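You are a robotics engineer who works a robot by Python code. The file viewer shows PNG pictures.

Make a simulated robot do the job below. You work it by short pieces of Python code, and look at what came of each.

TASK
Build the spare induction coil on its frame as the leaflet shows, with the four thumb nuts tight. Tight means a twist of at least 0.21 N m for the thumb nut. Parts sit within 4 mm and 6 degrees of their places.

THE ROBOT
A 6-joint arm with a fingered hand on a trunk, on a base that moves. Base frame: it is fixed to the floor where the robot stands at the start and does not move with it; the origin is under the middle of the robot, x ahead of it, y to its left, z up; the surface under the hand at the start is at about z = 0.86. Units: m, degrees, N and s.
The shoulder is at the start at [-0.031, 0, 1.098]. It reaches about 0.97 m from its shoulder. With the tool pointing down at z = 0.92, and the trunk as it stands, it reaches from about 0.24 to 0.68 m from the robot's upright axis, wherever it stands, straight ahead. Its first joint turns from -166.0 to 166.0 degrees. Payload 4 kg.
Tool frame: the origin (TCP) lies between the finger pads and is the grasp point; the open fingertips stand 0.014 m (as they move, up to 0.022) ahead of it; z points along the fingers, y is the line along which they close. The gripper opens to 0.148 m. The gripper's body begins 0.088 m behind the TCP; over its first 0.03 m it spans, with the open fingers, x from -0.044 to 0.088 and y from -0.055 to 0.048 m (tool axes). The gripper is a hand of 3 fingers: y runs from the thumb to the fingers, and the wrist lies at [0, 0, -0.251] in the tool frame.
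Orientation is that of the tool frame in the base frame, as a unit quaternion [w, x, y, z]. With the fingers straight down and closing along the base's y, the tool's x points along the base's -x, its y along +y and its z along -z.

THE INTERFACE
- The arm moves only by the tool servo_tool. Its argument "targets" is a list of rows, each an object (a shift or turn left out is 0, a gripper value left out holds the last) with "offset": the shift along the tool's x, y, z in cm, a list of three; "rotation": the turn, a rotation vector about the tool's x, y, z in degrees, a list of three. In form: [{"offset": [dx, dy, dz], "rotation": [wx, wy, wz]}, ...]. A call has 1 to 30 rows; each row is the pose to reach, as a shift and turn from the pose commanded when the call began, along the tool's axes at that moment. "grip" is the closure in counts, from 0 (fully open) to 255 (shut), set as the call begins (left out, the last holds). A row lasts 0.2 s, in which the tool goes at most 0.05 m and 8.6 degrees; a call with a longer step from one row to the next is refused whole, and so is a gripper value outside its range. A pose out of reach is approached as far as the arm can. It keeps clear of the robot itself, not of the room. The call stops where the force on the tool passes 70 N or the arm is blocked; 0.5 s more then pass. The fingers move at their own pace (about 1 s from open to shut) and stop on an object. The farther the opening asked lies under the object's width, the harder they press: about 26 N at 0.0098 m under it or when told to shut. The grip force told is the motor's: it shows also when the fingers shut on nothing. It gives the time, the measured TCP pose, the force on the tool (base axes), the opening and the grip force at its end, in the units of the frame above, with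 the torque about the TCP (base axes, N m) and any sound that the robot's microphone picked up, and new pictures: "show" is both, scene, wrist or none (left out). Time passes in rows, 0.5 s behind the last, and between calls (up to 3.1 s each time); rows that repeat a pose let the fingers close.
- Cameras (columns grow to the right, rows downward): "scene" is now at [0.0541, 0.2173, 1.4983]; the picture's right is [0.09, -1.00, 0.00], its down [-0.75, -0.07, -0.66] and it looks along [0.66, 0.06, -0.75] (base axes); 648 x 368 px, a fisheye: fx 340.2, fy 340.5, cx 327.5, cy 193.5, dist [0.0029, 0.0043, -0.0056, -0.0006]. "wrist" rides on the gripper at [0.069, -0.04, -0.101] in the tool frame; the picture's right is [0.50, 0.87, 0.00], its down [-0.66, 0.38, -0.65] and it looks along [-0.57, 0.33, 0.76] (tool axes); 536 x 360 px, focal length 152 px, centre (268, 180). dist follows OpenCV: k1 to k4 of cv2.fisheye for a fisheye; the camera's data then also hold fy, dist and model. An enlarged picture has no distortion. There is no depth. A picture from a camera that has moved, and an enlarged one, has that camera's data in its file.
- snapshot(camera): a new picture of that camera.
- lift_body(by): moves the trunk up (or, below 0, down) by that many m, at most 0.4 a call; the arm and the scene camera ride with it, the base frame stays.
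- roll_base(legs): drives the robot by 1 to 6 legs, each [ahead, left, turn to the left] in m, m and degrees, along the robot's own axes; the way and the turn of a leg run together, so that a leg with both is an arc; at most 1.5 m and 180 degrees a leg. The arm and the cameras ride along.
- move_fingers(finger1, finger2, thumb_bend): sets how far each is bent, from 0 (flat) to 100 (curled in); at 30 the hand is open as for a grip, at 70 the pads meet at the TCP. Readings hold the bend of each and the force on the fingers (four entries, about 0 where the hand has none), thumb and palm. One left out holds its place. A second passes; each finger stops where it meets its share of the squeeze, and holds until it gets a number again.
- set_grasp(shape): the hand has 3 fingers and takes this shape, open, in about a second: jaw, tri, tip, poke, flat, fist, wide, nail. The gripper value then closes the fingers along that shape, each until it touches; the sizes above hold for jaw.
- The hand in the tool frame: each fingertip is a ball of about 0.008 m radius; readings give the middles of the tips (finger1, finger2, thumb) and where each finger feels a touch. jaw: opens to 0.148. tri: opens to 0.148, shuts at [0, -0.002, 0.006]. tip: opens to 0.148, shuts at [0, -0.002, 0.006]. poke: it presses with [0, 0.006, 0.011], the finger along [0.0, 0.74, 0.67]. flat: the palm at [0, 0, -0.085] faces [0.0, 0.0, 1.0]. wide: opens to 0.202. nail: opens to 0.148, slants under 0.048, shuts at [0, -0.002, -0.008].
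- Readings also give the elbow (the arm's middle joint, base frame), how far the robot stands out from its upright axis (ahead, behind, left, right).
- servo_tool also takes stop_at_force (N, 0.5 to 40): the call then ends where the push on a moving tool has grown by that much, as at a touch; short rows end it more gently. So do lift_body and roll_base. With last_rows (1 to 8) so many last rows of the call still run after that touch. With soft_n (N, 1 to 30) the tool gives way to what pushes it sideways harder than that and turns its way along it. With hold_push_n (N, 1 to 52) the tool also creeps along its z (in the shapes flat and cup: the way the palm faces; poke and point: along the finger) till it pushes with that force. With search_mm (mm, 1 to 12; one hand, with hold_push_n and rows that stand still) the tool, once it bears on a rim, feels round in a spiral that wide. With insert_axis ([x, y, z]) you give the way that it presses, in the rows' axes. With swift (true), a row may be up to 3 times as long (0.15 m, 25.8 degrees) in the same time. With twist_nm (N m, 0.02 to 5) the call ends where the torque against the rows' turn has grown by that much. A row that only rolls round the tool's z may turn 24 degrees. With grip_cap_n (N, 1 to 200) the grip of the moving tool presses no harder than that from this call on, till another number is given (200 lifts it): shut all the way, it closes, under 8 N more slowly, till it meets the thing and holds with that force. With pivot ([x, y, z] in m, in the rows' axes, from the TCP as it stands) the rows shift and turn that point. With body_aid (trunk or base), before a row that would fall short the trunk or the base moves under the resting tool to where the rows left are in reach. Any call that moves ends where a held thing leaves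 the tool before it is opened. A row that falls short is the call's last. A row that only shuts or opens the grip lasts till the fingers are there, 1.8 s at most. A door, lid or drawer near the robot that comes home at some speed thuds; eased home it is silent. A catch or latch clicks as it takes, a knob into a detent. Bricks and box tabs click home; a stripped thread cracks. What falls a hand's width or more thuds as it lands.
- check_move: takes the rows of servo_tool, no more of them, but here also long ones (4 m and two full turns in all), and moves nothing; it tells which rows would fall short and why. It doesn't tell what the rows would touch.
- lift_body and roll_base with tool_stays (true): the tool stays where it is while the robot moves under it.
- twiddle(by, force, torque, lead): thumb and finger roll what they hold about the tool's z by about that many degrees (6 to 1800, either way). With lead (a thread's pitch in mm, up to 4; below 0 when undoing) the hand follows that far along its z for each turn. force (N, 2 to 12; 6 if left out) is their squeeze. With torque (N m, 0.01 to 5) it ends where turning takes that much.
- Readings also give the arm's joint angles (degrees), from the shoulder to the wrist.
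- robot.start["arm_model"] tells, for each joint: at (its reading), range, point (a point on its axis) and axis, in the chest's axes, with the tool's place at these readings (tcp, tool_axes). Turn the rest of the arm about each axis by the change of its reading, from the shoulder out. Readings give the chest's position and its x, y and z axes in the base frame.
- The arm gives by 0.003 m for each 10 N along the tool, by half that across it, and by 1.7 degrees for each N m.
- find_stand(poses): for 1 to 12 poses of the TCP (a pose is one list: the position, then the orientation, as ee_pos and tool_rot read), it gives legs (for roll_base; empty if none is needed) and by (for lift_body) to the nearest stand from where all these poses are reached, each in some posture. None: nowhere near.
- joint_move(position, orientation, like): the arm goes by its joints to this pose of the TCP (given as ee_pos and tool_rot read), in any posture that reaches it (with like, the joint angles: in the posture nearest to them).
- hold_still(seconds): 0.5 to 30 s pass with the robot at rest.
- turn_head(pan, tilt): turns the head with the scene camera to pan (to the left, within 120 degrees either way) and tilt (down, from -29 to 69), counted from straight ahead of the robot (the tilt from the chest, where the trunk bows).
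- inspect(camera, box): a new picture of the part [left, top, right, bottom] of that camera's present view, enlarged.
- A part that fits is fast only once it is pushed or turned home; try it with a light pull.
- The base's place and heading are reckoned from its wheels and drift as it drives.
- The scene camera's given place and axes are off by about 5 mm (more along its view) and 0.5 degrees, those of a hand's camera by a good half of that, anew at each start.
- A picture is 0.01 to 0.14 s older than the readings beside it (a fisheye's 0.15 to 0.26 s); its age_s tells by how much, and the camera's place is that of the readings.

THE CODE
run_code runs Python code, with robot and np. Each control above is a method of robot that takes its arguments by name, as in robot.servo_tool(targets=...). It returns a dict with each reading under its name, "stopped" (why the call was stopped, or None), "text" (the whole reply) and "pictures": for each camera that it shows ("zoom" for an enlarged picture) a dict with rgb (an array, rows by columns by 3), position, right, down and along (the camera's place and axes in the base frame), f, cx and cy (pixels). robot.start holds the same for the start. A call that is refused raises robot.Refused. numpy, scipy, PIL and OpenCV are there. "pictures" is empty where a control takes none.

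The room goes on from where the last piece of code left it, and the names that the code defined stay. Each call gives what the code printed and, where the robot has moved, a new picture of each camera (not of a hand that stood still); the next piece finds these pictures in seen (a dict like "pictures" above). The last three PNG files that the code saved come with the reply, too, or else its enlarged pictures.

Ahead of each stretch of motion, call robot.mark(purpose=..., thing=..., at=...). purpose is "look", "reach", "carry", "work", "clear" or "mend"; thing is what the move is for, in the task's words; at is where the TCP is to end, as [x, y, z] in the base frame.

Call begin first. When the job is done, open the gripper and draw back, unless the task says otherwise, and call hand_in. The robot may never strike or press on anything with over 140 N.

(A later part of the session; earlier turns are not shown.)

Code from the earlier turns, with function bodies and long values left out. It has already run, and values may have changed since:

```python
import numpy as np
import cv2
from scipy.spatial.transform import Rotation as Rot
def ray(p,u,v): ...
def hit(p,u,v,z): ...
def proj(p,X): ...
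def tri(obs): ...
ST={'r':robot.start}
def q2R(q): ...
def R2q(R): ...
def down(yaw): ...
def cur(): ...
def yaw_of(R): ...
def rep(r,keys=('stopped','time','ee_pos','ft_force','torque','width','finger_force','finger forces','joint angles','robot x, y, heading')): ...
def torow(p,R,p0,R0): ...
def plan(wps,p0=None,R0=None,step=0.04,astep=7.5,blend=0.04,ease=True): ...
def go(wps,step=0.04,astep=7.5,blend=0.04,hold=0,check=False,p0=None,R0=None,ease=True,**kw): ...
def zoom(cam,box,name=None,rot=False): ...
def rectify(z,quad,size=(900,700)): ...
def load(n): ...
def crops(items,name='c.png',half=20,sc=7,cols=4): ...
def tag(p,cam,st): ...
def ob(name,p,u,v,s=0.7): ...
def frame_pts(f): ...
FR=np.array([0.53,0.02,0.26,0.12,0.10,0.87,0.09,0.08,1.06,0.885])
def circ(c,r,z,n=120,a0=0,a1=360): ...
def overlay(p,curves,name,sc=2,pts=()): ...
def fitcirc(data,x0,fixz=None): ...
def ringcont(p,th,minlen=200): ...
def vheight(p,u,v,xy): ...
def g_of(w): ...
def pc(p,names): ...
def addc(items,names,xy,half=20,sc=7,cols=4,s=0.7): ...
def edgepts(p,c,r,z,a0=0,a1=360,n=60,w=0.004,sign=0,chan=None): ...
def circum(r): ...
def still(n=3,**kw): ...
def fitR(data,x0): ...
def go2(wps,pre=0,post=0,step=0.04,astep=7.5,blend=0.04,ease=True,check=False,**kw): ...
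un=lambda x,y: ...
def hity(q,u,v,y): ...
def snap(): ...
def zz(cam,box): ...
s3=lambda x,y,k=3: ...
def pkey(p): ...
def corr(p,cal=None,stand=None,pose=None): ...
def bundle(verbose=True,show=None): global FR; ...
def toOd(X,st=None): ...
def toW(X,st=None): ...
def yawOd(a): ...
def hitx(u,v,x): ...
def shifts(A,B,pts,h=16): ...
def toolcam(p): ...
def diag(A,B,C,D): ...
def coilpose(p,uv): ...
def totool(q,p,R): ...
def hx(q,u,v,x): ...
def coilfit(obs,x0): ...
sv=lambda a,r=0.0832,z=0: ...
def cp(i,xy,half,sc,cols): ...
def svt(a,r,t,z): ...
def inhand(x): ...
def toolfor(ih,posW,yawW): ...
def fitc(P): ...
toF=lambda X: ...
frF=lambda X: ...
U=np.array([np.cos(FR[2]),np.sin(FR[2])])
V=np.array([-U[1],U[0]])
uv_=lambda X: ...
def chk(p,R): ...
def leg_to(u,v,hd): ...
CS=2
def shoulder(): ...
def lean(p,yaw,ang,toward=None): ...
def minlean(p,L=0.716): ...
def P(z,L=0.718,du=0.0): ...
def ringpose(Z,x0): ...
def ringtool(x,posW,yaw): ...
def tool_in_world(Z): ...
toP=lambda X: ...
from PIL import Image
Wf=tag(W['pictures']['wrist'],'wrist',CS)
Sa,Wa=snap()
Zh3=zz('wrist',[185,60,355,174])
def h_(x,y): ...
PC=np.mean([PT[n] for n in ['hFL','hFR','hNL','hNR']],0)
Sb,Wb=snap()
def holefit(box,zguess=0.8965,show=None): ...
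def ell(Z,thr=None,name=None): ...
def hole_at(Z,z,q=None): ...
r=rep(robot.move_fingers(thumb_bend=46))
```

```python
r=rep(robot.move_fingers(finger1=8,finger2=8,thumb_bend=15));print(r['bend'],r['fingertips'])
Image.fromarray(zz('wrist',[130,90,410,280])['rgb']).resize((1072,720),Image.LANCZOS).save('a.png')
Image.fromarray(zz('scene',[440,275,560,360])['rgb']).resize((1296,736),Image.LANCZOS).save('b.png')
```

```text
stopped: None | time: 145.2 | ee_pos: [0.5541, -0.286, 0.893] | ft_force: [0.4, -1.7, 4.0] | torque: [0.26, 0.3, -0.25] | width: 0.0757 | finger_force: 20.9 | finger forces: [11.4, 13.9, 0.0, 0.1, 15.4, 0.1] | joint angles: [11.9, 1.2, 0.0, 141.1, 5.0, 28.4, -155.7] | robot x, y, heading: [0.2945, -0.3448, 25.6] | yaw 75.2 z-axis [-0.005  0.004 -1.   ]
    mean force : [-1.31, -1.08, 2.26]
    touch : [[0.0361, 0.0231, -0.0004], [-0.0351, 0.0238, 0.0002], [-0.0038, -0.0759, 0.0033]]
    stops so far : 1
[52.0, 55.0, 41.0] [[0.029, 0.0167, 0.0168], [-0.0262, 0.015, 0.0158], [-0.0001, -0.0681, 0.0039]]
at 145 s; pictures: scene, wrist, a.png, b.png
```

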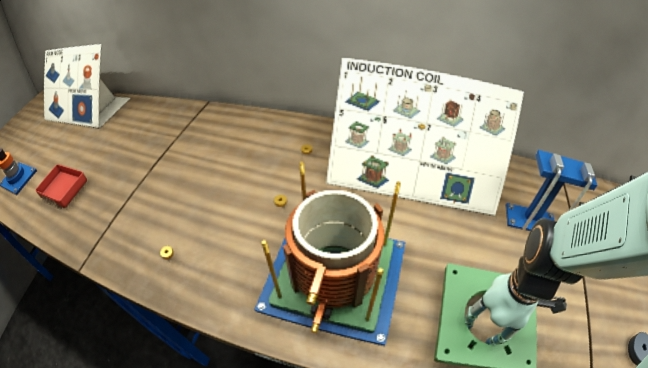

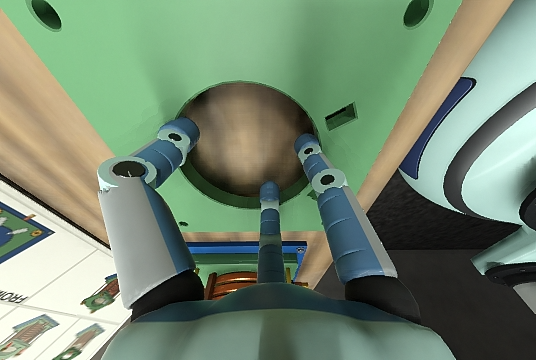

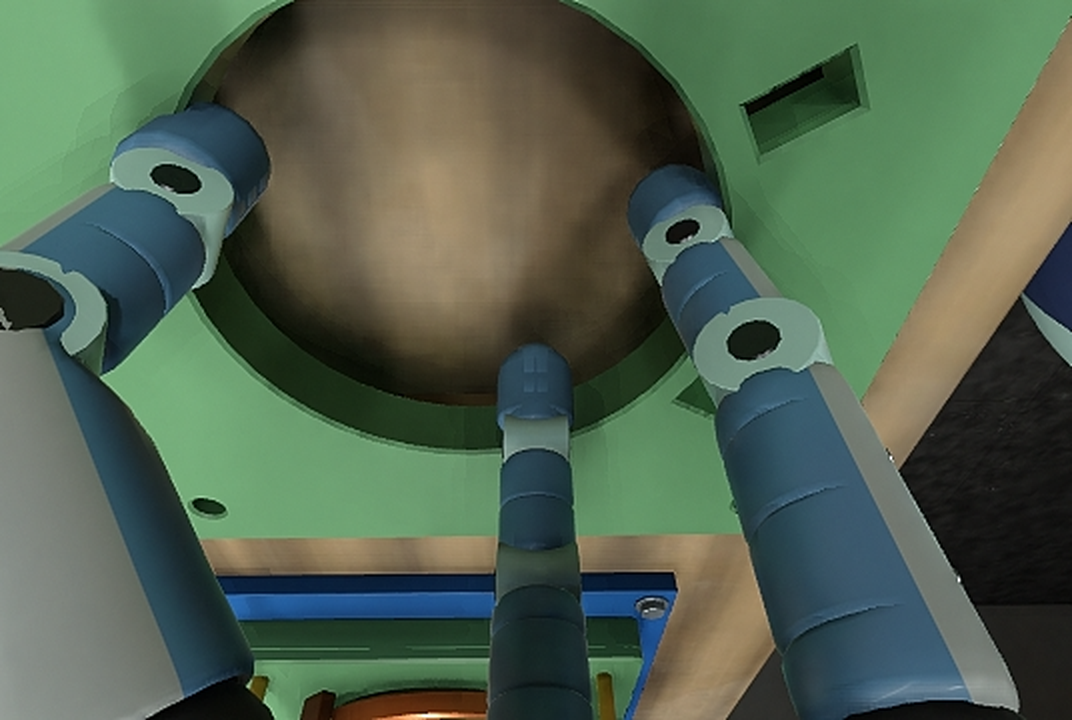

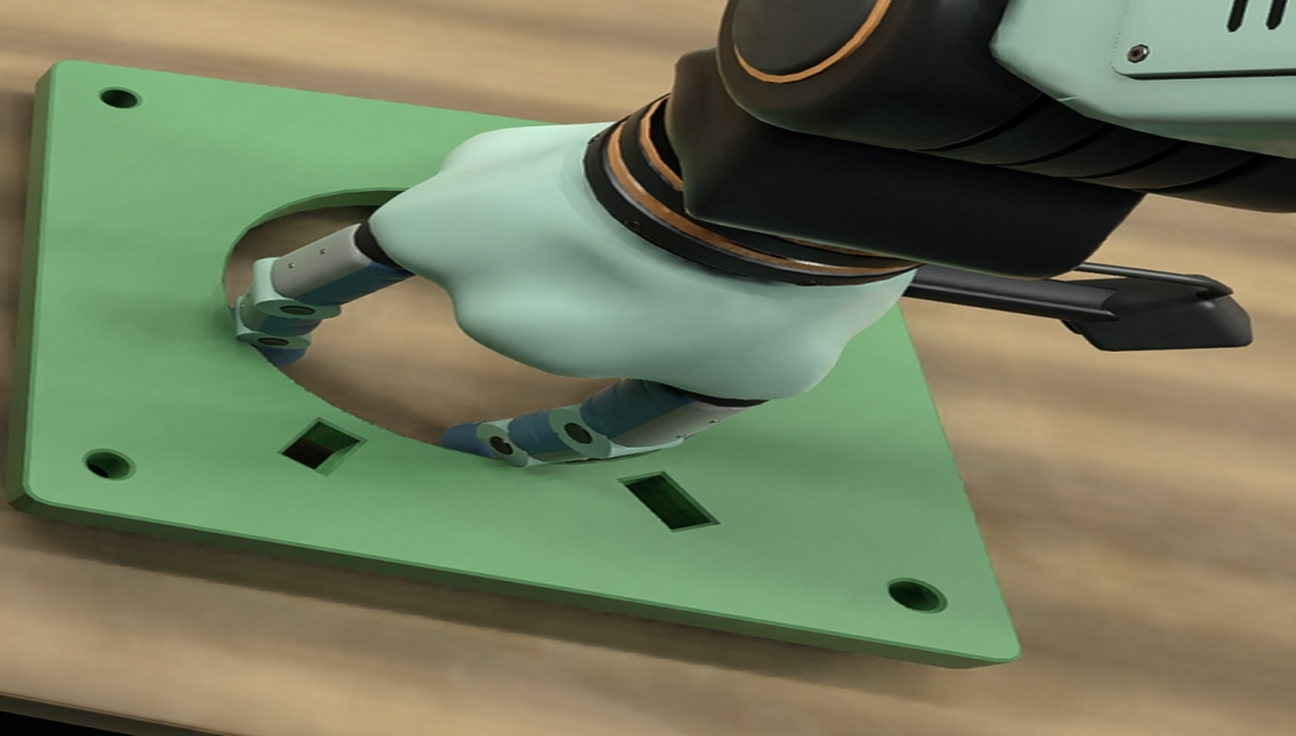

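```python
Sd,Wd=snap()
def thumbpose(Z,pip,dip):
    t=toolcam(Z)
    return [hx(t,*pip,0.0105).round(4),hx(t,*dip,0.0085).round(4)]
Zj=zz('wrist',[90,100,225,200]);Image.fromarray(Zj['rgb']).resize((1072,720),Image.LANCZOS).save('a.png')
print('now',thumbpose(Wd,(128,169),(176,137.5)),'first grip',thumbpose(Wb,(158,170),(196.5,141)), 'open',thumbpose(Wf,(143,169),(159.5,129)))
Zi1=zz('wrist',[10,0,100,60]); Zi2=zz('wrist',[375,0,465,60])
Image.fromarray(np.hstack([Zi1['rgb'],Zi2['rgb']])).save('b.png')
```

```text
now [array([ 0.0105, -0.0715, -0.0549]), array([ 0.0085, -0.0685, -0.0205])] first grip [array([ 0.0105, -0.0633, -0.0502]), array([ 0.0085, -0.0588, -0.0151])] open [array([ 0.0105, -0.0678, -0.0524]), array([ 0.0085, -0.0776, -0.0194])]
at 145 s; pictures: a.png, b.png
```

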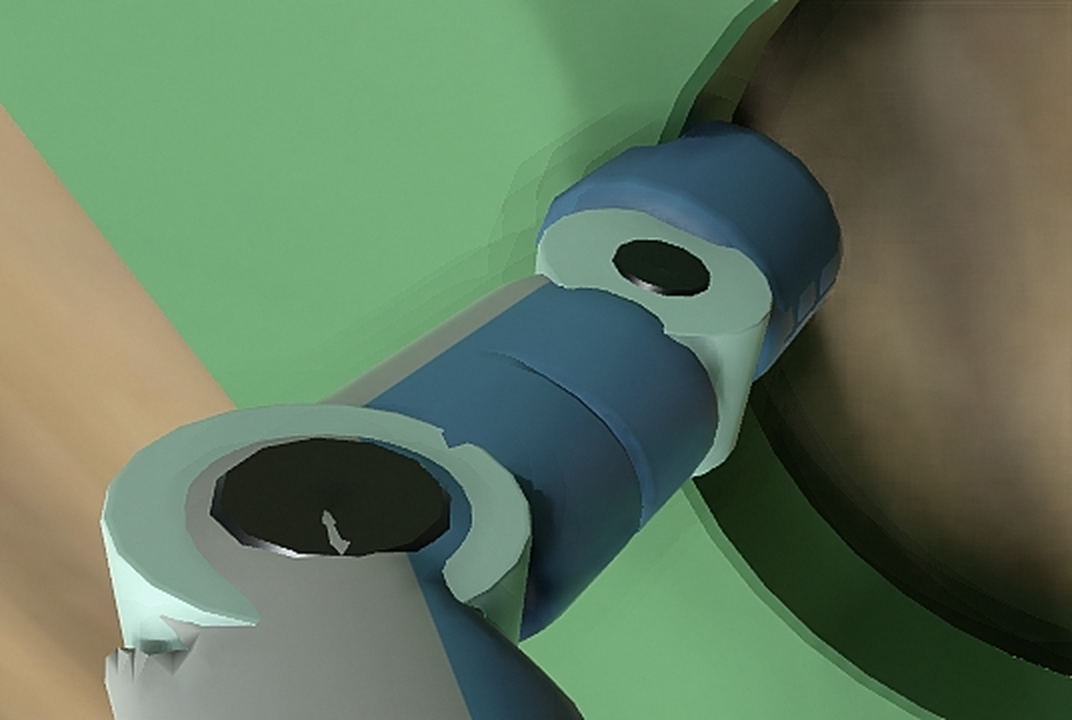

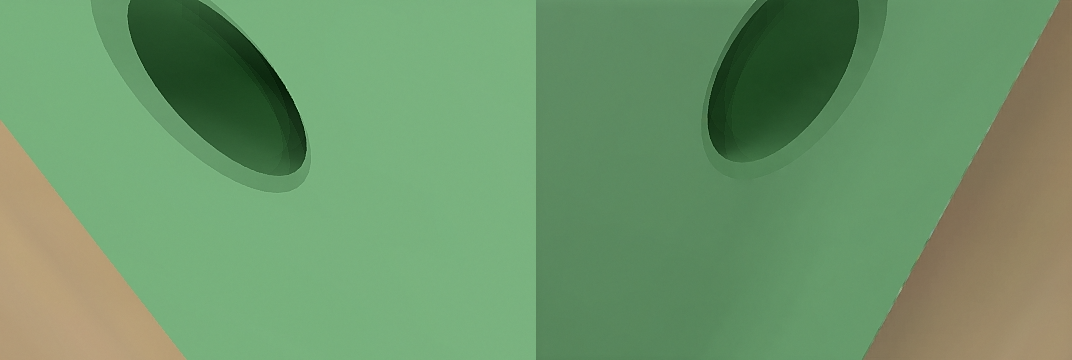

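```python
robot.mark(purpose='carry',thing='top plate',at=[0.50,0.03,1.05])
rows=[{'offset':[0,0,-z]} for z in [0.2,0.45,0.7,0.95,1.1,1.1,1.1]]
r=rep(robot.servo_tool(targets=rows));print(r['bend'],r['fingertips'])
```

```text
stopped: None | time: 146.6 | ee_pos: [0.5527, -0.2834, 0.9003] | ft_force: [-0.3, 0.1, -7.9] | torque: [0.11, 0.24, -0.03] | width: 0.0757 | finger_force: 15.7 | finger forces: [8.9, 9.1, 0.1, 0.0, 14.3, 0.1] | joint angles: [11.8, 0.1, 0.0, 140.8, 4.6, 29.9, -155.5] | robot x, y, heading: [0.2944, -0.3447, 25.6] | yaw 75.5 z-axis [-0.007  0.002 -1.   ]
    mean force : [0.05, -0.03, -8.65]
    touch : [[0.0352, 0.0239, 0.011], [-0.034, 0.0254, 0.006], [-0.0052, -0.0755, 0.0026]]
    joints allow a turn about the tool's z of : [320.0, -10.0]
    stops so far : 1
[52.0, 54.0, 41.0] [[0.0298, 0.0172, 0.0172], [-0.0277, 0.0165, 0.0154], [-0.0001, -0.0681, 0.0039]]
at 147 s; pictures: scene, wrist
```

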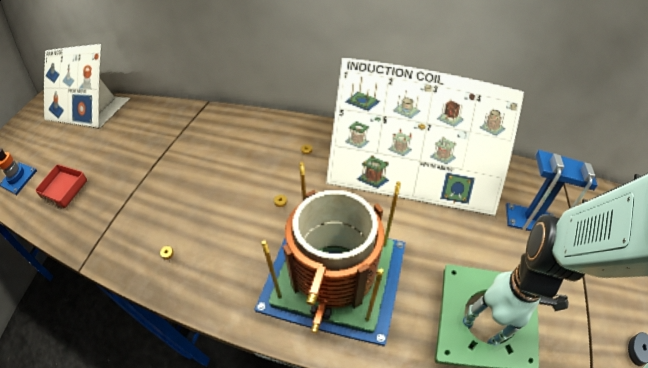

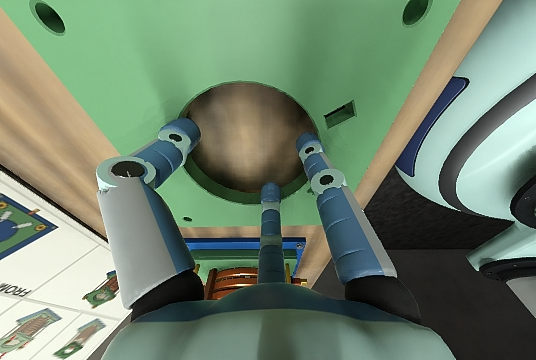

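```python
Se,We=snap()
Zk=[zz('wrist',[10,0,100,60]),zz('wrist',[375,0,465,60]),zz('wrist',[150,190,240,250]),zz('wrist',[300,85,390,145])]
im=np.vstack([np.hstack([Zk[0]['rgb'],Zk[1]['rgb']]),np.hstack([Zk[2]['rgb'],Zk[3]['rgb']])]);Image.fromarray(im).save('a.png')
Zl=zz('scene',[425,255,560,368]);Image.fromarray(Zl['rgb']).resize((1296,736),Image.LANCZOS).save('b.png')
# slot corners from the picture taken while it lay flat
q=corr(Zh3)
Rp=Rot.from_euler('z',15.68,degrees=True)
for xy in [(843,276),(975,204),(994,283),(868,349)]:
    X=hit(q,xy[0]/2-0.25,xy[1]/2-0.25,0.8965);print(Rp.inv().apply(X-PC).round(4))
for xy in [(490,107),(153,420),(836,420)]:
    X=hit(q,xy[0]/2-0.25,xy[1]/2-0.25,0.8965);print(np.linalg.norm((X-PC)[:2]).round(4))
```

```text
[-0.0511 -0.0363 -0.0001]
[-0.0675 -0.0456 -0.0001]
[-0.0735 -0.0354 -0.0001]
[-0.0572 -0.0261 -0.0001]
0.0567
0.0568
0.0567
at 147 s; pictures: a.png, b.png
```

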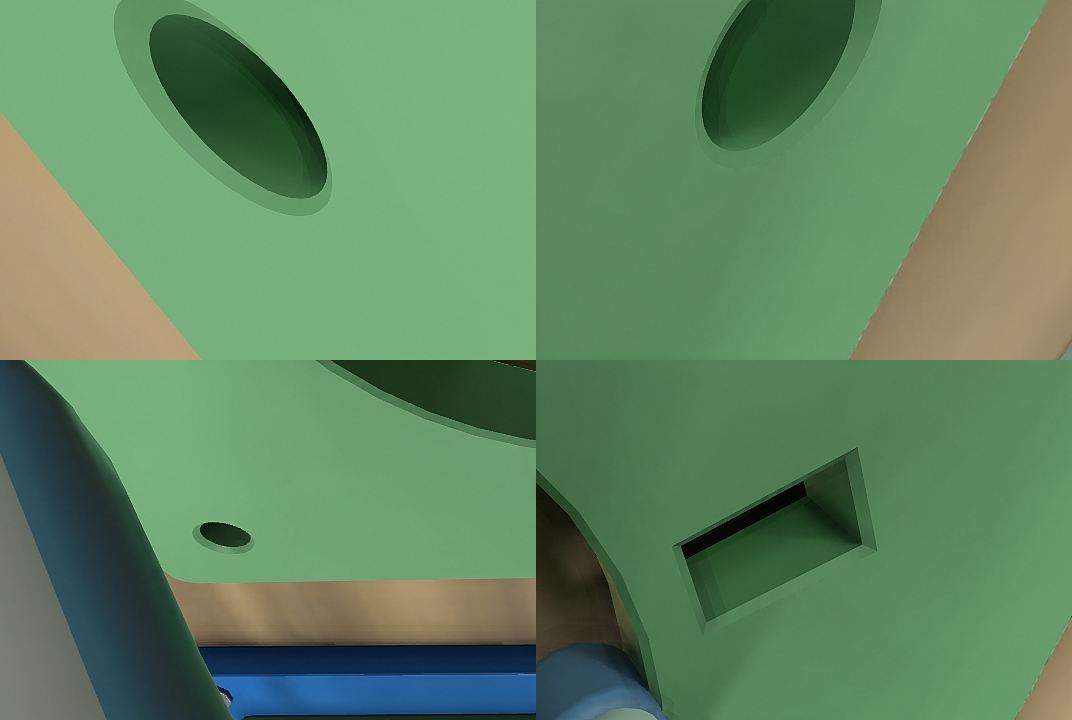

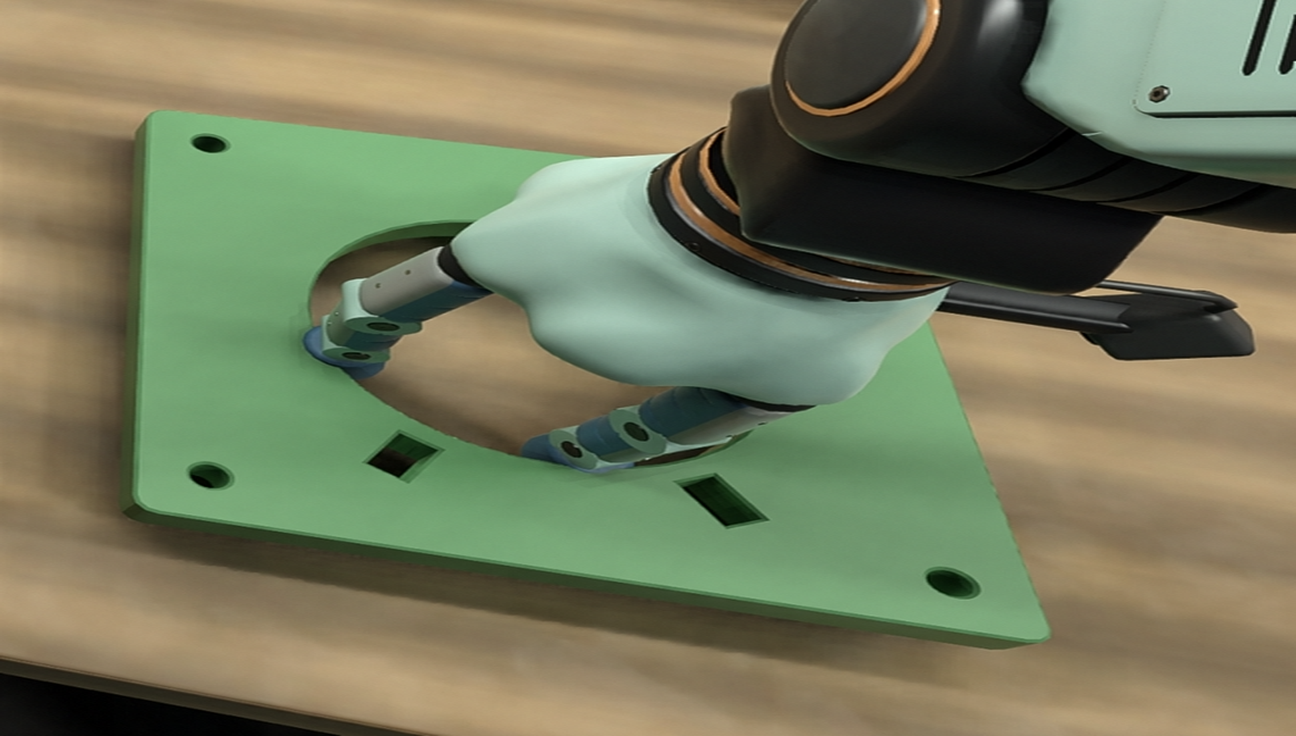

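```python
from scipy.optimize import least_squares
def darkedge(Z,thr=0.75,near=None):
    g=cv2.GaussianBlur(np.array(Z['rgb'],np.uint8)[:,:,1],(0,0),1.0).astype(float);H,Wd=g.shape
    u,v=[int(np.clip(x,0,m-1)) for x,m in zip(near,(Wd,H))]
    rgb=np.array(Z['rgb'],float);green=(rgb[:,:,1]>rgb[:,:,0]*1.2)&(rgb[:,:,1]>rgb[:,:,2]*1.15)
    bg=np.percentile(g[green],70);m=(g<thr*bg).astype(np.uint8)
    n,l,s,c=cv2.connectedComponentsWithStats(m)
    i=min([i for i in range(1,n) if s[i,4]>100],key=lambda i:np.hypot(c[i,0]-u,c[i,1]-v))
    cs,_=cv2.findContours((l==i).astype(np.uint8),cv2.RETR_EXTERNAL,cv2.CHAIN_APPROX_NONE)
    e=max(cs,key=len)[:,0,:].astype(float)
    return e[(e[:,0]>2)&(e[:,1]>2)&(e[:,0]<Wd-3)&(e[:,1]<H-3)]
HO={'FR':(0.082,-0.082),'NR':(-0.082,-0.082),'FL':(0.082,0.082),'NL':(-0.082,0.082)}
SLOT=[(-0.0511,-0.0363),(-0.0675,-0.0456),(-0.0735,-0.0354),(-0.0572,-0.0261)]
def platefit(holes,pts,x0,verbose=True):
    """holes: (Z,name,edge px); pts: (Z,u,v,plate xyz). x = centre of top face, rotvec"""
    pre=[]
    for Z,n,e in holes:
        q=corr(Z);e=e[::max(1,len(e)//40)];pre.append((q,n,np.array([ray(q,u,v) for u,v in e])))
    pq=[(corr(Z),u,v,X) for Z,u,v,X in pts]
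    def res(x):
        R=Rot.from_rotvec(x[3:6]);out=[]
        for q,n,D in pre:
            o=R.inv().apply(q['position']-x[:3]);d=R.inv().apply(D);t=(-0.001-o[2])/d[:,2];P=o+d*t[:,None]
            out.append((np.linalg.norm(P[:,:2]-HO[n],axis=1)-x[6])*1000/np.sqrt(len(D))*3)
        for q,u,v,X in pq:
            Xw=R.apply(X)+x[:3];d=ray(q,u,v);out.append(np.cross(Xw-q['position'],d)*1000)
        out.append([(x[6]-0.00473)*1e4])
        return np.concatenate(out)
    r=least_squares(res,np.r_[x0[:6],0.00473],loss='soft_l1',f_scale=0.3);x=r.x
    R=Rot.from_rotvec(x[3:6]);nz=R.apply([0,0,1]);yaw=np.degrees(np.arctan2(*R.apply([1,0,0])[1::-1]))
    p,Rt=cur()
    if verbose:
        print('plate c',x[:3].round(4),'yaw %.2f'%yaw,'normal(u,v) deg',np.degrees([nz[:2]@U[:2],nz[:2]@V[:2]]).round(2),'rms',np.sqrt((r.fun**2).mean()).round(3))
        print('  in tool',Rt.inv().apply(toOd(x[:3])-p).round(4),' corners z',[round((R.apply(np.r_[HO[n],0])+x[:3])[2],4) for n in HO])
    return x[:6]
holes=[(Zk[0],'FR',darkedge(Zk[0],near=(238,105))),(Zk[1],'NR',darkedge(Zk[1],near=(240,70))),(Zk[2],'FL',darkedge(Zk[2],near=(225,174)))]
pts=[(Zk[3],u-536,v-360,np.r_[s,0]) for (u,v),s in zip([(672,545),(858,447),(878,552),(703,633)],SLOT)]
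x0=np.r_[PC,0,0,np.radians(15.7)]
PL1=platefit(holes,pts,x0)
```

```text
plate c [ 0.5725 -0.2846  0.8998] yaw 16.93 normal(u,v) deg [0.04 1.96] rms 0.084
  in tool [ 0.002  -0.0219  0.0003]  corners z [np.float64(0.9025), np.float64(0.9028), np.float64(0.8969), np.float64(0.8972)]
at 147 s; pictures: none, as the robot has not moved
```

```python
def measure_plate(x0,boxes=None,names=('FR','NR','FL'),save='a.png',half=(45,30)):
    W_=tag(robot.snapshot(camera='wrist')['pictures']['wrist'],'wrist',CS);q=corr(W_)
    R=Rot.from_rotvec(x0[3:6]);holes=[];ims=[]
    for n in names:
        X=R.apply(np.r_[HO[n],0])+x0[:3];u,v=proj(q,X)[0]
        l=int(np.clip(u-half[0],0,536-2*half[0]));t=int(np.clip(v-half[1],0,360-2*half[1]))
        Z=zz('wrist',[l,t,l+2*half[0],t+2*half[1]]);uv=proj(corr(Z),X)[0]
        e=darkedge(Z,near=uv);holes.append((Z,n,e));im=np.array(Z['rgb']).copy();im[e[:,1].astype(int),e[:,0].astype(int)]=(255,0,0);ims.append(im)
    if save: Image.fromarray(np.hstack(ims)).save(save)
    return platefit(holes,[],x0),holes
PL1b=platefit(holes,[],PL1)
r=rep(robot.hold_still(seconds=1.0));print(r['bend'],r['fingertips'])
PL2,holes2=measure_plate(PL1)
```

```text
plate c [ 0.5726 -0.2845  0.8999] yaw 16.92 normal(u,v) deg [0.11 1.95] rms 0.075
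  in tool [ 0.0019 -0.022   0.0003]  corners z [np.float64(0.9024), np.float64(0.9029), np.float64(0.8969), np.float64(0.8973)]
stopped: None | time: 147.6 | ee_pos: [0.5523, -0.286, 0.902] | ft_force: [1.5, 0.5, -3.0] | torque: [0.1, -0.07, 0.02] | width: 0.0772 | finger_force: 15.5 | finger forces: [8.3, 9.0, 0.0, 0.0, 12.5, 0.1] | joint angles: [11.8, -0.4, 0.0, 141.1, 4.3, 29.6, -155.1] | robot x, y, heading: [0.2944, -0.3447, 25.6] | yaw 75.5 z-axis [ 0.003  0.002 -1.   ]
    mean force : [1.15, 0.54, -3.57]
    touch : [[0.0351, 0.0251, 0.0175], [-0.0339, 0.0244, 0.0094], [-0.0048, -0.0759, 0.0086]]
    stops so far : 1
[52.0, 53.0, 41.0] [[0.0298, 0.0172, 0.0172], [-0.0278, 0.0174, 0.0169], [-0.0004, -0.0697, 0.0044]]
plate c [ 0.5714 -0.284   0.8956] yaw 16.98 normal(u,v) deg [ 0.12 -0.17] rms 0.066
  in tool [-0.0009 -0.0204  0.0065]  corners z [np.float64(0.8951), np.float64(0.8955), np.float64(0.8956), np.float64(0.896)]
at 148 s; pictures: scene, wrist, a.png
```

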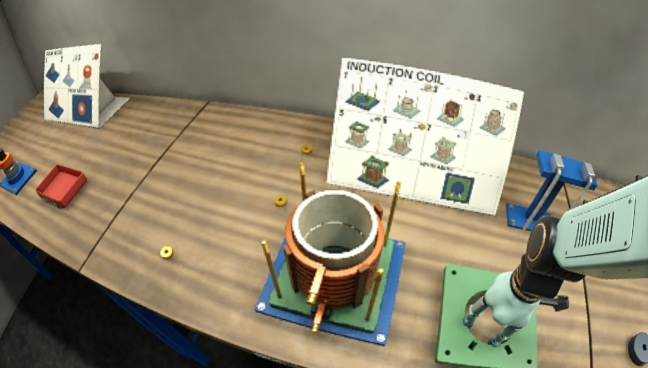

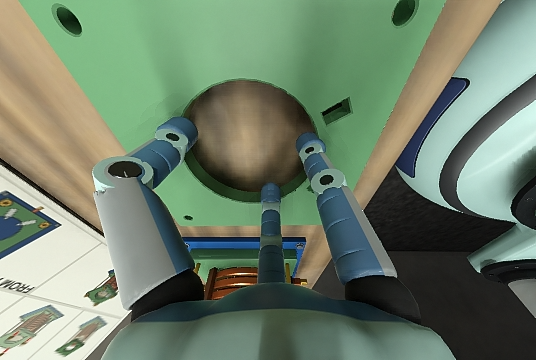

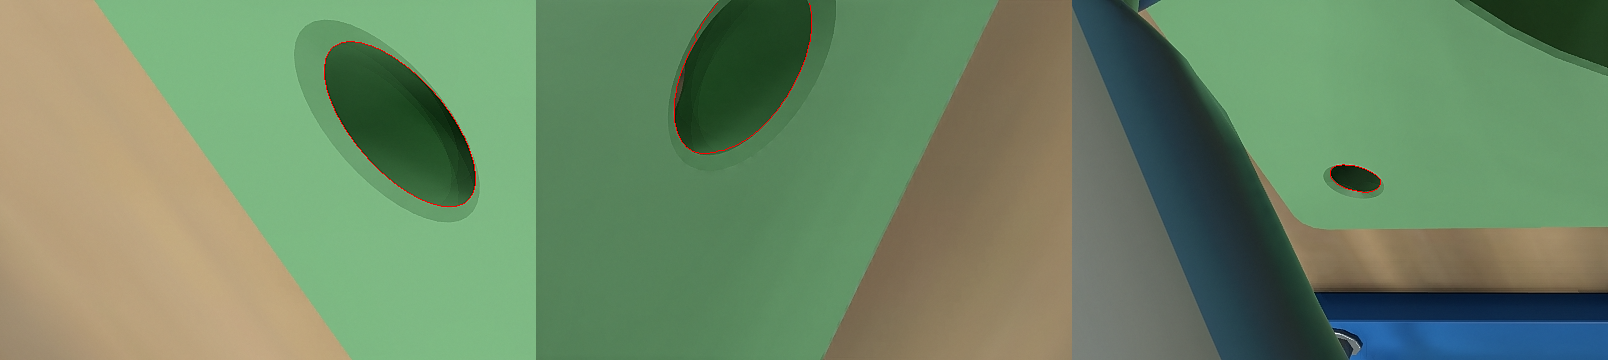

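```python
print('thumb at shut',thumbpose(Wa,(197,177),(243,164)))
PYAW=np.degrees(np.arctan2(*Rot.from_rotvec(PL2[3:]).apply([1,0,0])[1::-1]))
ZT=0.8935   # plate top as the fingers felt it
def hookpose(c,pyaw,ztop,theta=24.0,rt=0.043,diag=0.049,dz=-0.0225):
    az=np.radians(pyaw+135);e=np.array([np.cos(az),np.sin(az),0])
    R=down(yawOd(pyaw+45))*Rot.from_euler('x',-theta,degrees=True)
    tip=toOd(np.r_[c[:2],ztop]+diag*e+[0,0,dz])
    return tip-R.apply([0,-rt,0.006]),R
Hp,HR=hookpose(PL2,PYAW,ZT)
print(Hp,HR.as_matrix().round(3))
p,R=cur()
pre=Hp-HR.apply([0,0,0.04])+[0,0,0.01]
go2([(p+[0,0,0.035],R),(pre,HR),(Hp,HR)],check=True)
Fp,FRr=hookpose(np.r_[FR[:2],0],np.degrees(FR[2]),1.062,theta=29)
up=np.r_[Hp[:2],Fp[2]+0.05]
r=go2([(p+[0,0,0.035],R),(pre,HR),(Hp,HR),(up,FRr),(Fp+[0,0,0.05],FRr),(Fp,FRr)],check=True)
print(Fp)
am=robot.start['arm_model'];print([ (j.get('range')) for j in am['joints']] if 'joints' in am else am)
```

```text
thumb at shut [array([ 0.0105, -0.0483, -0.0459]), array([ 0.0085, -0.027 , -0.0172])]
[ 0.4967 -0.2496  0.894 ] [[-0.473 -0.805 -0.358]
 [-0.881  0.432  0.192]
 [ 0.     0.407 -0.914]]
6 every row is in reach
fingertips at the last pose, as now bent (base frame): [[0.462, -0.265, 0.887], [0.49, -0.214, 0.887], [0.55, -0.278, 0.863]]
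19 every row is in reach
fingertips at the last pose, as now bent (base frame): [[0.412, 0.048, 1.06], [0.441, 0.098, 1.06], [0.497, 0.034, 1.029]]
[0.4465 0.0618 1.0656]
{'at': [-44.78, -7.35, 0.0, 81.74, -6.33, 99.22, -46.57], 'range': [[-164.0, 164.0], [-84.0, 118.0], [0.0, 0.0], [2.0, 147.0], [-164.0, 164.0], [-115.0, 115.0], [-172.0, 172.0]], 'point': [[0.03, 0.0, -0.1675], [0.03, 0.0, 0.0], [0.0198, -0.0101, 0.1114], [0.0228, -0.0072, 0.3762], [0.0911, 0.0607, 0.4426], [0.2518, 0.2201, 0.5058], [0.2626, 0.2201, 0.4366]], 'axis': [[0.0, 0.0, -1.0], [-0.7044, 0.7098, 0.0], [0.0, 0.0, 0.0], [-0.7044, 0.7098, 0.0], [0.6836, 0.6784, 0.269], [-0.679, 0.7264, -0.1063], [0.1545, -0.0001, -0.988]], 'slides': [False, False, False, False, False, False, False], 'tcp': [0.2905, 0.2201, 0.2581], 'tool_axes': [[-0.988, 0.0003, -0.1545], [0.0003, 1.0, -0.0001], [0.1545, -0.0001, -0.988]]}
at 148 s; pictures: scene, wrist
```

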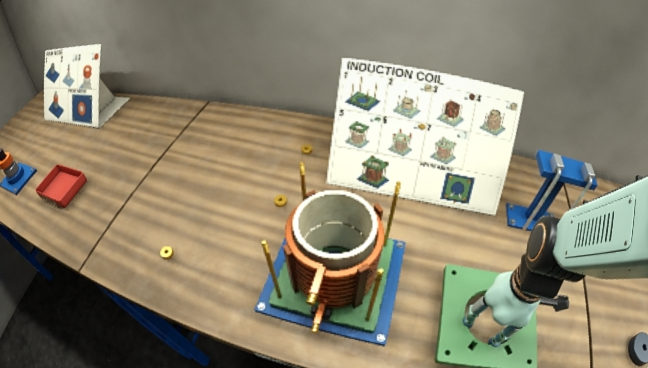

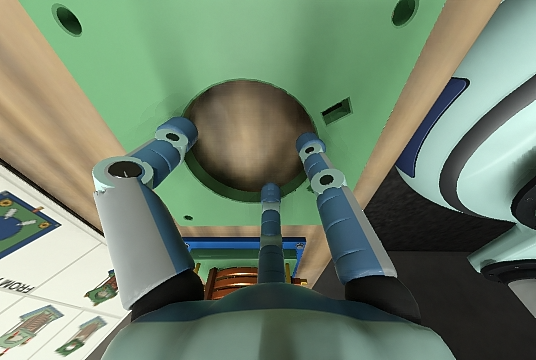

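```python
robot.mark(purpose='mend',thing='top plate',at=[float(x) for x in Hp])
r=rep(robot.move_fingers(finger1=58,finger2=58,thumb_bend=49));print(r['bend'],r['fingertips'])
p,R=cur()
pre=Hp-HR.apply([0,0,0.030])+[0,0,0.008]
print(pre)
r=go2([(p+[-0.012,0.007,0.028],R*Rot.from_rotvec(0.25*(R.inv()*HR).as_rotvec())),(pre,HR)],step=0.025,astep=6,blend=0.02)
print(r['bend'],r['fingertips'])
r=rep(robot.move_fingers(finger1=43,finger2=43));print(r['bend'],r['fingertips'])
```

```text
stopped: None | time: 148.5 | ee_pos: [0.5532, -0.283, 0.9026] | ft_force: [3.0, -0.7, 0.3] | torque: [0.0, -0.03, 0.02] | width: 0.0562 | finger_force: 2.4 | finger forces: [2.5, 2.0, 0.0, 0.1, 0.1, 0.0] | joint angles: [11.7, -0.5, 0.0, 140.9, 3.9, 29.9, -154.8] | robot x, y, heading: [0.2945, -0.3447, 25.6] | yaw 75.5 z-axis [ 0.003  0.002 -1.   ]
    mean force : [2.05, -0.17, -0.61]
    touch : [[0.0384, 0.0262, 0.0105], [-0.0403, 0.0254, 0.0106], None]
    stops so far : 1
[51.0, 52.0, 50.0] [[0.0328, 0.0184, 0.0159], [-0.0319, 0.0196, 0.0133], [0.0008, -0.0422, 0.0049]]
[ 0.5074 -0.2554  0.9294]
stopped: stopped in row 4: the held thing left the tool; the commanded pose is now the measured one | time: 149.6 | ee_pos: [0.5379, -0.2769, 0.9266] | ft_force: [-0.3, 0.5, 0.1] | torque: [0.0, 0.01, -0.01] | width: 0.062 | finger_force: 0.0 | finger forces: [0.0, 0.0, 0.0, 0.0, 0.1, 0.0] | joint angles: [13.4, -2.4, 0.0, 137.9, 9.9, 41.0, -156.5] | robot x, y, heading: [0.2944, -0.3447, 25.6] | yaw 71.1 z-axis [-0.109  0.05  -0.993]
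    joints allow a turn about the tool's z of : [330.0, -10.0]
    stops so far : 1
    stopped in row 4 : the held thing left the tool; the commanded pose is now the measured one
[48.0, 50.0, 50.0] [[0.0383, 0.0227, 0.0162], [-0.0372, 0.0222, 0.0128], [0.0008, -0.0422, 0.0049]]
stopped: None | time: 150.9 | ee_pos: [0.5373, -0.2768, 0.9273] | ft_force: [0.0, -0.8, -0.4] | torque: [-0.01, 0.01, 0.0] | width: 0.078 | finger_force: 0.0 | finger forces: [0.1, 0.0, 0.0, 0.1, 0.0, 0.1] | joint angles: [13.4, -2.4, 0.0, 137.9, 9.8, 40.9, -156.5] | robot x, y, heading: [0.2944, -0.3447, 25.6] | yaw 71.2 z-axis [-0.109  0.052 -0.993]
    mean force : [0.03, 0.25, -0.02]
    stops so far : 1
[40.0, 43.0, 50.0] [[0.0543, 0.0321, 0.0071], [-0.0501, 0.0293, 0.0061], [0.001, -0.0412, 0.0047]]
at 151 s; pictures: scene, wrist
```

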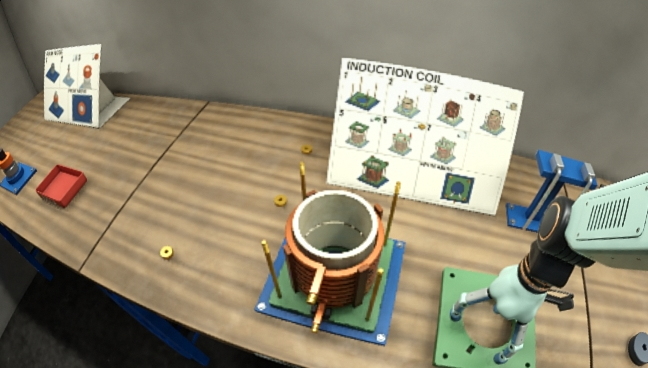

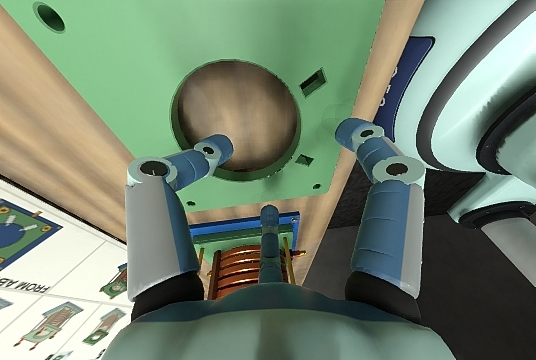

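```python
Sf,Wf2=snap()
q=corr(Wf2)
hFR_=hit(q,51,17,0.8946);hFL_=hit(q,190,203,0.8946);hNL_=hit(q,316.5,186,0.8946)
c=(hFR_+hNL_)/2;d=hFL_-hNL_;print(c,np.degrees(np.arctan2(d[1],d[0])))
x0=np.r_[c[:2],0.8956,0,0,np.arctan2(d[1],d[0])]
PL3,holes3=measure_plate(x0,names=('FR','NL','FL'),half=(36,24))
```

```text
[ 0.5636 -0.2819  0.8946] 16.893809470087096
plate c [ 0.5638 -0.282   0.896 ] yaw 16.86 normal(u,v) deg [-0.14 -0.14] rms 0.052
  in tool [ 0.0024 -0.0332  0.0275]  corners z [np.float64(0.896), np.float64(0.8956), np.float64(0.8964), np.float64(0.896)]
at 151 s; pictures: a.png
```

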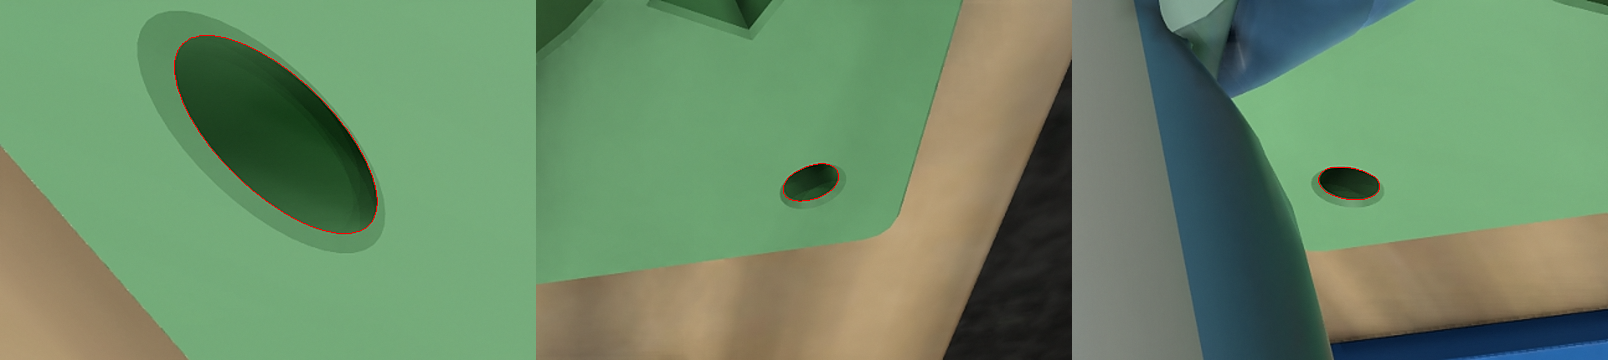

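```python
def pyaw(x): return np.degrees(np.arctan2(*Rot.from_rotvec(x[3:6]).apply([1,0,0])[1::-1]))
def hookpose(c,py,ztop,theta=26.0,tip=(0.001,-0.0412,0.0047),diag=0.048,dz=-0.023):
    az=np.radians(py+135);e=np.array([np.cos(az),np.sin(az),0])
    R=down(yawOd(py+45))*Rot.from_euler('x',-theta,degrees=True)
    T=toOd(np.r_[c[:2],ztop]+diag*e+[0,0,dz])
    return T-R.apply([0,tip[1],tip[2]]),R,e
Hp,HR,eNL=hookpose(PL3,pyaw(PL3),0.896)
print(Hp)
robot.mark(purpose='reach',thing='top plate',at=[float(x) for x in Hp])
pre=Hp-0.008*eNL+[0,0,0.030]; near=Hp-0.002*eNL+[0,0,0.007]
r=go2([(pre,HR),(near,HR)],step=0.022,astep=6,blend=0.015)
print(r['bend'],r['fingertips'])
```

```text
[ 0.4917 -0.2488  0.8953]
stopped: None | time: 152.5 | ee_pos: [0.4932, -0.2512, 0.9017] | ft_force: [-0.7, 0.6, -1.5] | torque: [0.01, 0.02, 0.01] | width: 0.0722 | finger_force: 0.2 | finger forces: [0.0, 0.0, 0.0, 0.0, 0.1, 0.1] | joint angles: [16.2, 7.5, 0.0, 136.2, 23.8, 50.9, -161.4] | robot x, y, heading: [0.2944, -0.3447, 25.6] | yaw 61.5 z-axis [-0.389  0.208 -0.897]
    joints allow a turn about the tool's z of : [330.0, -10.0]
    stops so far : 1
[43.0, 43.0, 50.0] [[0.0502, 0.0293, 0.0065], [-0.0501, 0.0293, 0.0061], [0.0001, -0.0427, 0.0055]]
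at 152 s; pictures: scene, wrist
```

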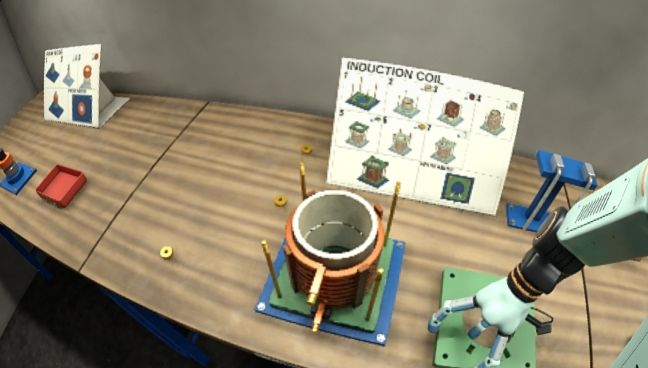

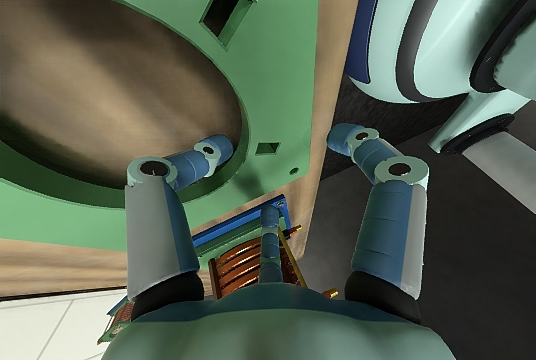

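```python
Sg,Wg=snap()
r=go2([(Hp+[0,0,-0.005],HR)],step=0.003,ease=False,stop_at_force=3)
print(r['bend'],r['fingertips'])
def tipsW(r):
    p=np.array(r['ee_pos']);R=q2R(r['tool_rot']);T=[toW(p+R.apply(t)) for t in r['fingertips']]
    C=[None if t is None else toW(p+R.apply(t)) for t in r.get('touch',[None]*3)];return T,C
def inplate(X,x): return None if X is None else (Rot.from_rotvec(x[3:6]).inv().apply(X-x[:3])*1000).round(1)
T,C=tipsW(r);print('tips',[inplate(t,PL3) for t in T],'touch',[inplate(c,PL3) for c in C])
Image.fromarray(zz('scene',[410,270,560,368])['rgb']).resize((1296,736),Image.LANCZOS).save('a.png')
Image.fromarray(zz('wrist',[170,100,390,248])['rgb']).resize((1072,720),Image.LANCZOS).save('b.png')
```

```text
stopped: stopped in row 4: the force on the tool changed by as much as was asked; the commanded pose now lies on the row's line, as far along as the tool got | time: 153.9 | ee_pos: [0.4926, -0.2476, 0.8927] | ft_force: [0.3, 0.1, 1.1] | torque: [-0.03, -0.02, -0.02] | width: 0.0717 | finger_force: 0.2 | finger forces: [0.0, 0.0, 0.0, 0.0, 0.9, 0.0] | joint angles: [15.6, 8.8, 0.0, 136.6, 24.6, 48.9, -162.0] | robot x, y, heading: [0.2944, -0.3447, 25.6] | yaw 61.6 z-axis [-0.383  0.208 -0.9  ]
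    touch : [None, None, [-0.0005, -0.0452, 0.0129]]
    joints allow a turn about the tool's z of : [330.0, -10.0]
    stops so far : 1
    stopped in row 4 : the force on the tool changed by as much as was asked; the commanded pose now lies on the row's line, as far along as the tool got
[43.0, 43.0, 50.0] [[0.0502, 0.0293, 0.0065], [-0.0501, 0.0293, 0.0061], [0.0001, -0.042, 0.0045]]
tips [array([-113.6,   44.8,    3.8]), array([-42.5, 115.5,   3.8]), array([-32.3,  34.1, -25.6])] touch [None, None, array([-32.4,  35. , -34.6])]
at 154 s; pictures: scene, wrist, a.png, b.png
```

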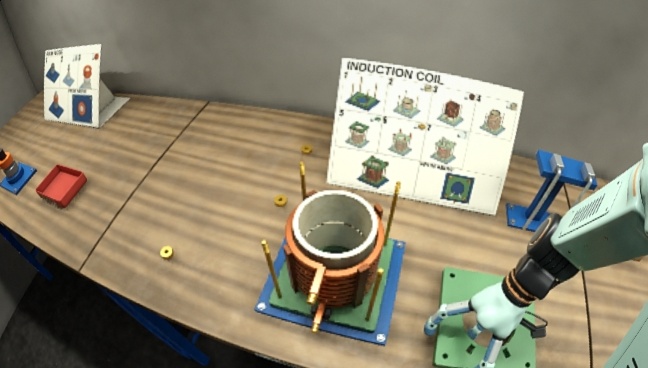

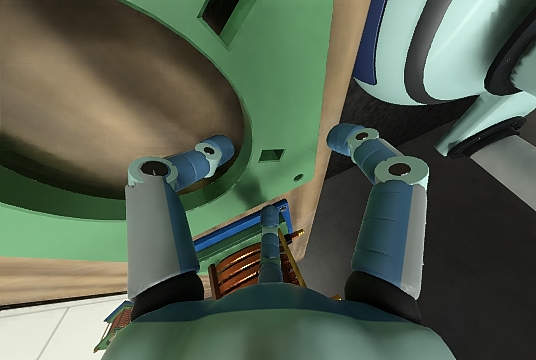

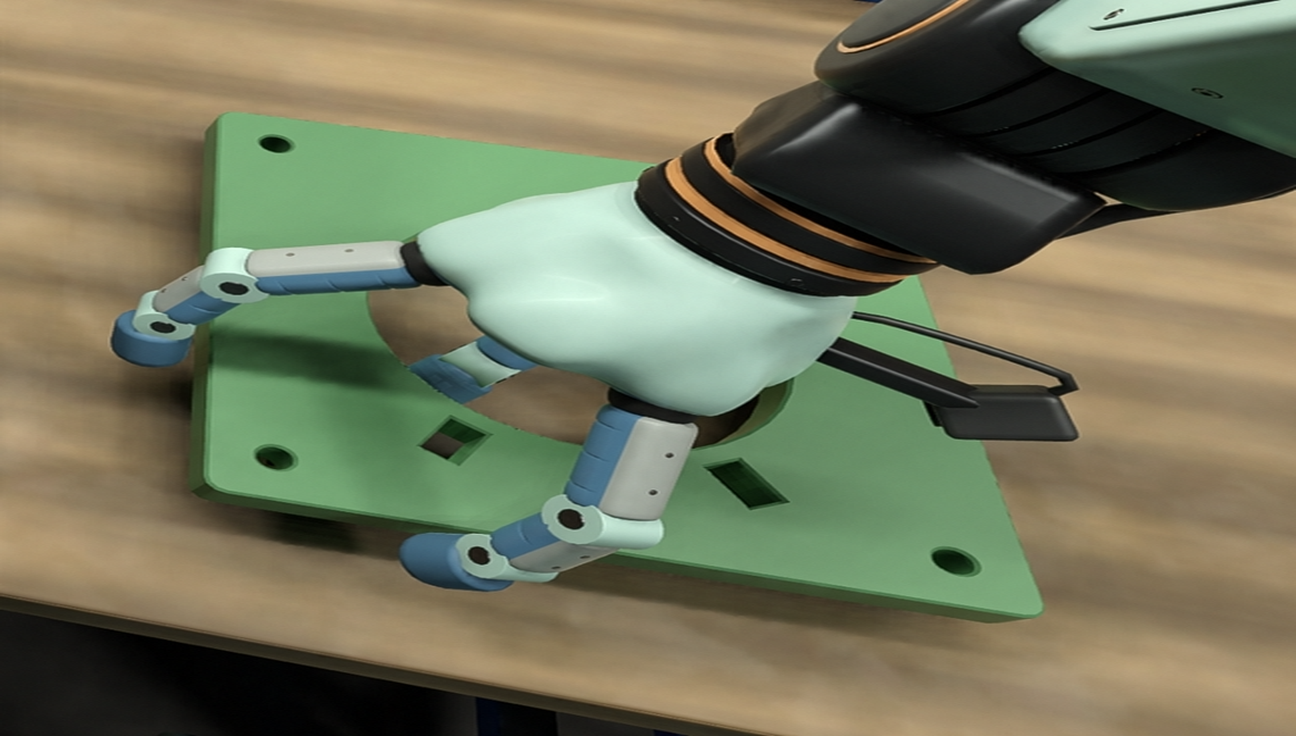

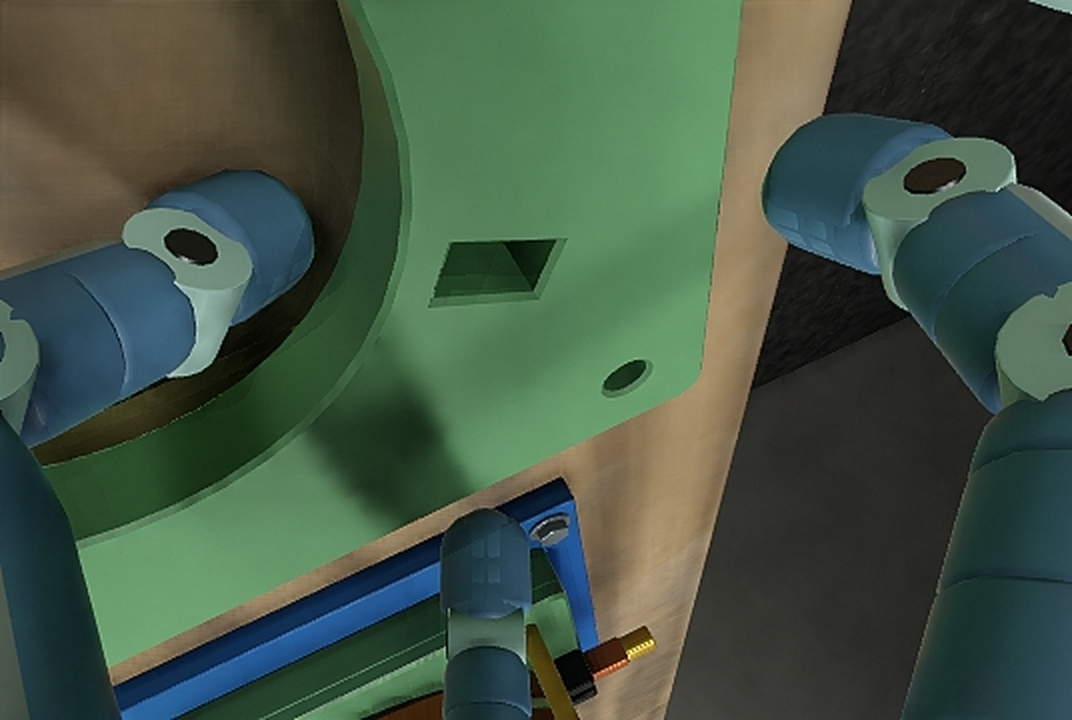

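```python
PLt=PL3.copy();PLt[2]=0.8934
r=rep(robot.move_fingers(finger1=62,finger2=62,thumb_bend=68));print(r['bend'],r['fingertips'])
T,C=tipsW(r);print('tips',[inplate(t,PLt) for t in T],'touch',[inplate(c,PLt) for c in C])
Image.fromarray(zz('scene',[410,270,560,368])['rgb']).resize((1296,736),Image.LANCZOS).save('a.png')
Image.fromarray(zz('wrist',[170,100,390,248])['rgb']).resize((1072,720),Image.LANCZOS).save('b.png')
```

```text
stopped: None | time: 154.8 | ee_pos: [0.4931, -0.248, 0.8941] | ft_force: [0.3, -1.2, 4.1] | torque: [0.04, 0.1, -0.04] | width: 0.0575 | finger_force: 8.2 | finger forces: [6.4, 6.3, 0.0, 0.1, 4.7, 0.0] | joint angles: [15.8, 8.6, 0.0, 136.5, 24.5, 49.4, -161.9] | robot x, y, heading: [0.2945, -0.3447, 25.6] | yaw 61.6 z-axis [-0.388  0.209 -0.898]
    mean force : [0.06, -0.47, 2.8]
    touch : [[0.0376, 0.0201, 0.01], [-0.0367, 0.0186, 0.0096], [-0.0007, -0.0306, 0.0042]]
    stops so far : 1
[48.0, 49.0, 58.0] [[0.0407, 0.0241, 0.0083], [-0.0403, 0.0235, 0.0085], [0.0007, -0.0351, 0.0076]]
tips [array([-103.7,   48.2,    4. ]), array([-46.1, 105.1,   3.3]), array([-37.7,  38.6, -21.6])] touch [array([-99.6,  48.4,   0.7]), array([-45.9,  99.8,   0.1]), array([-38.5,  41.4, -16.5])]
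at 155 s; pictures: scene, wrist, a.png, b.png
```

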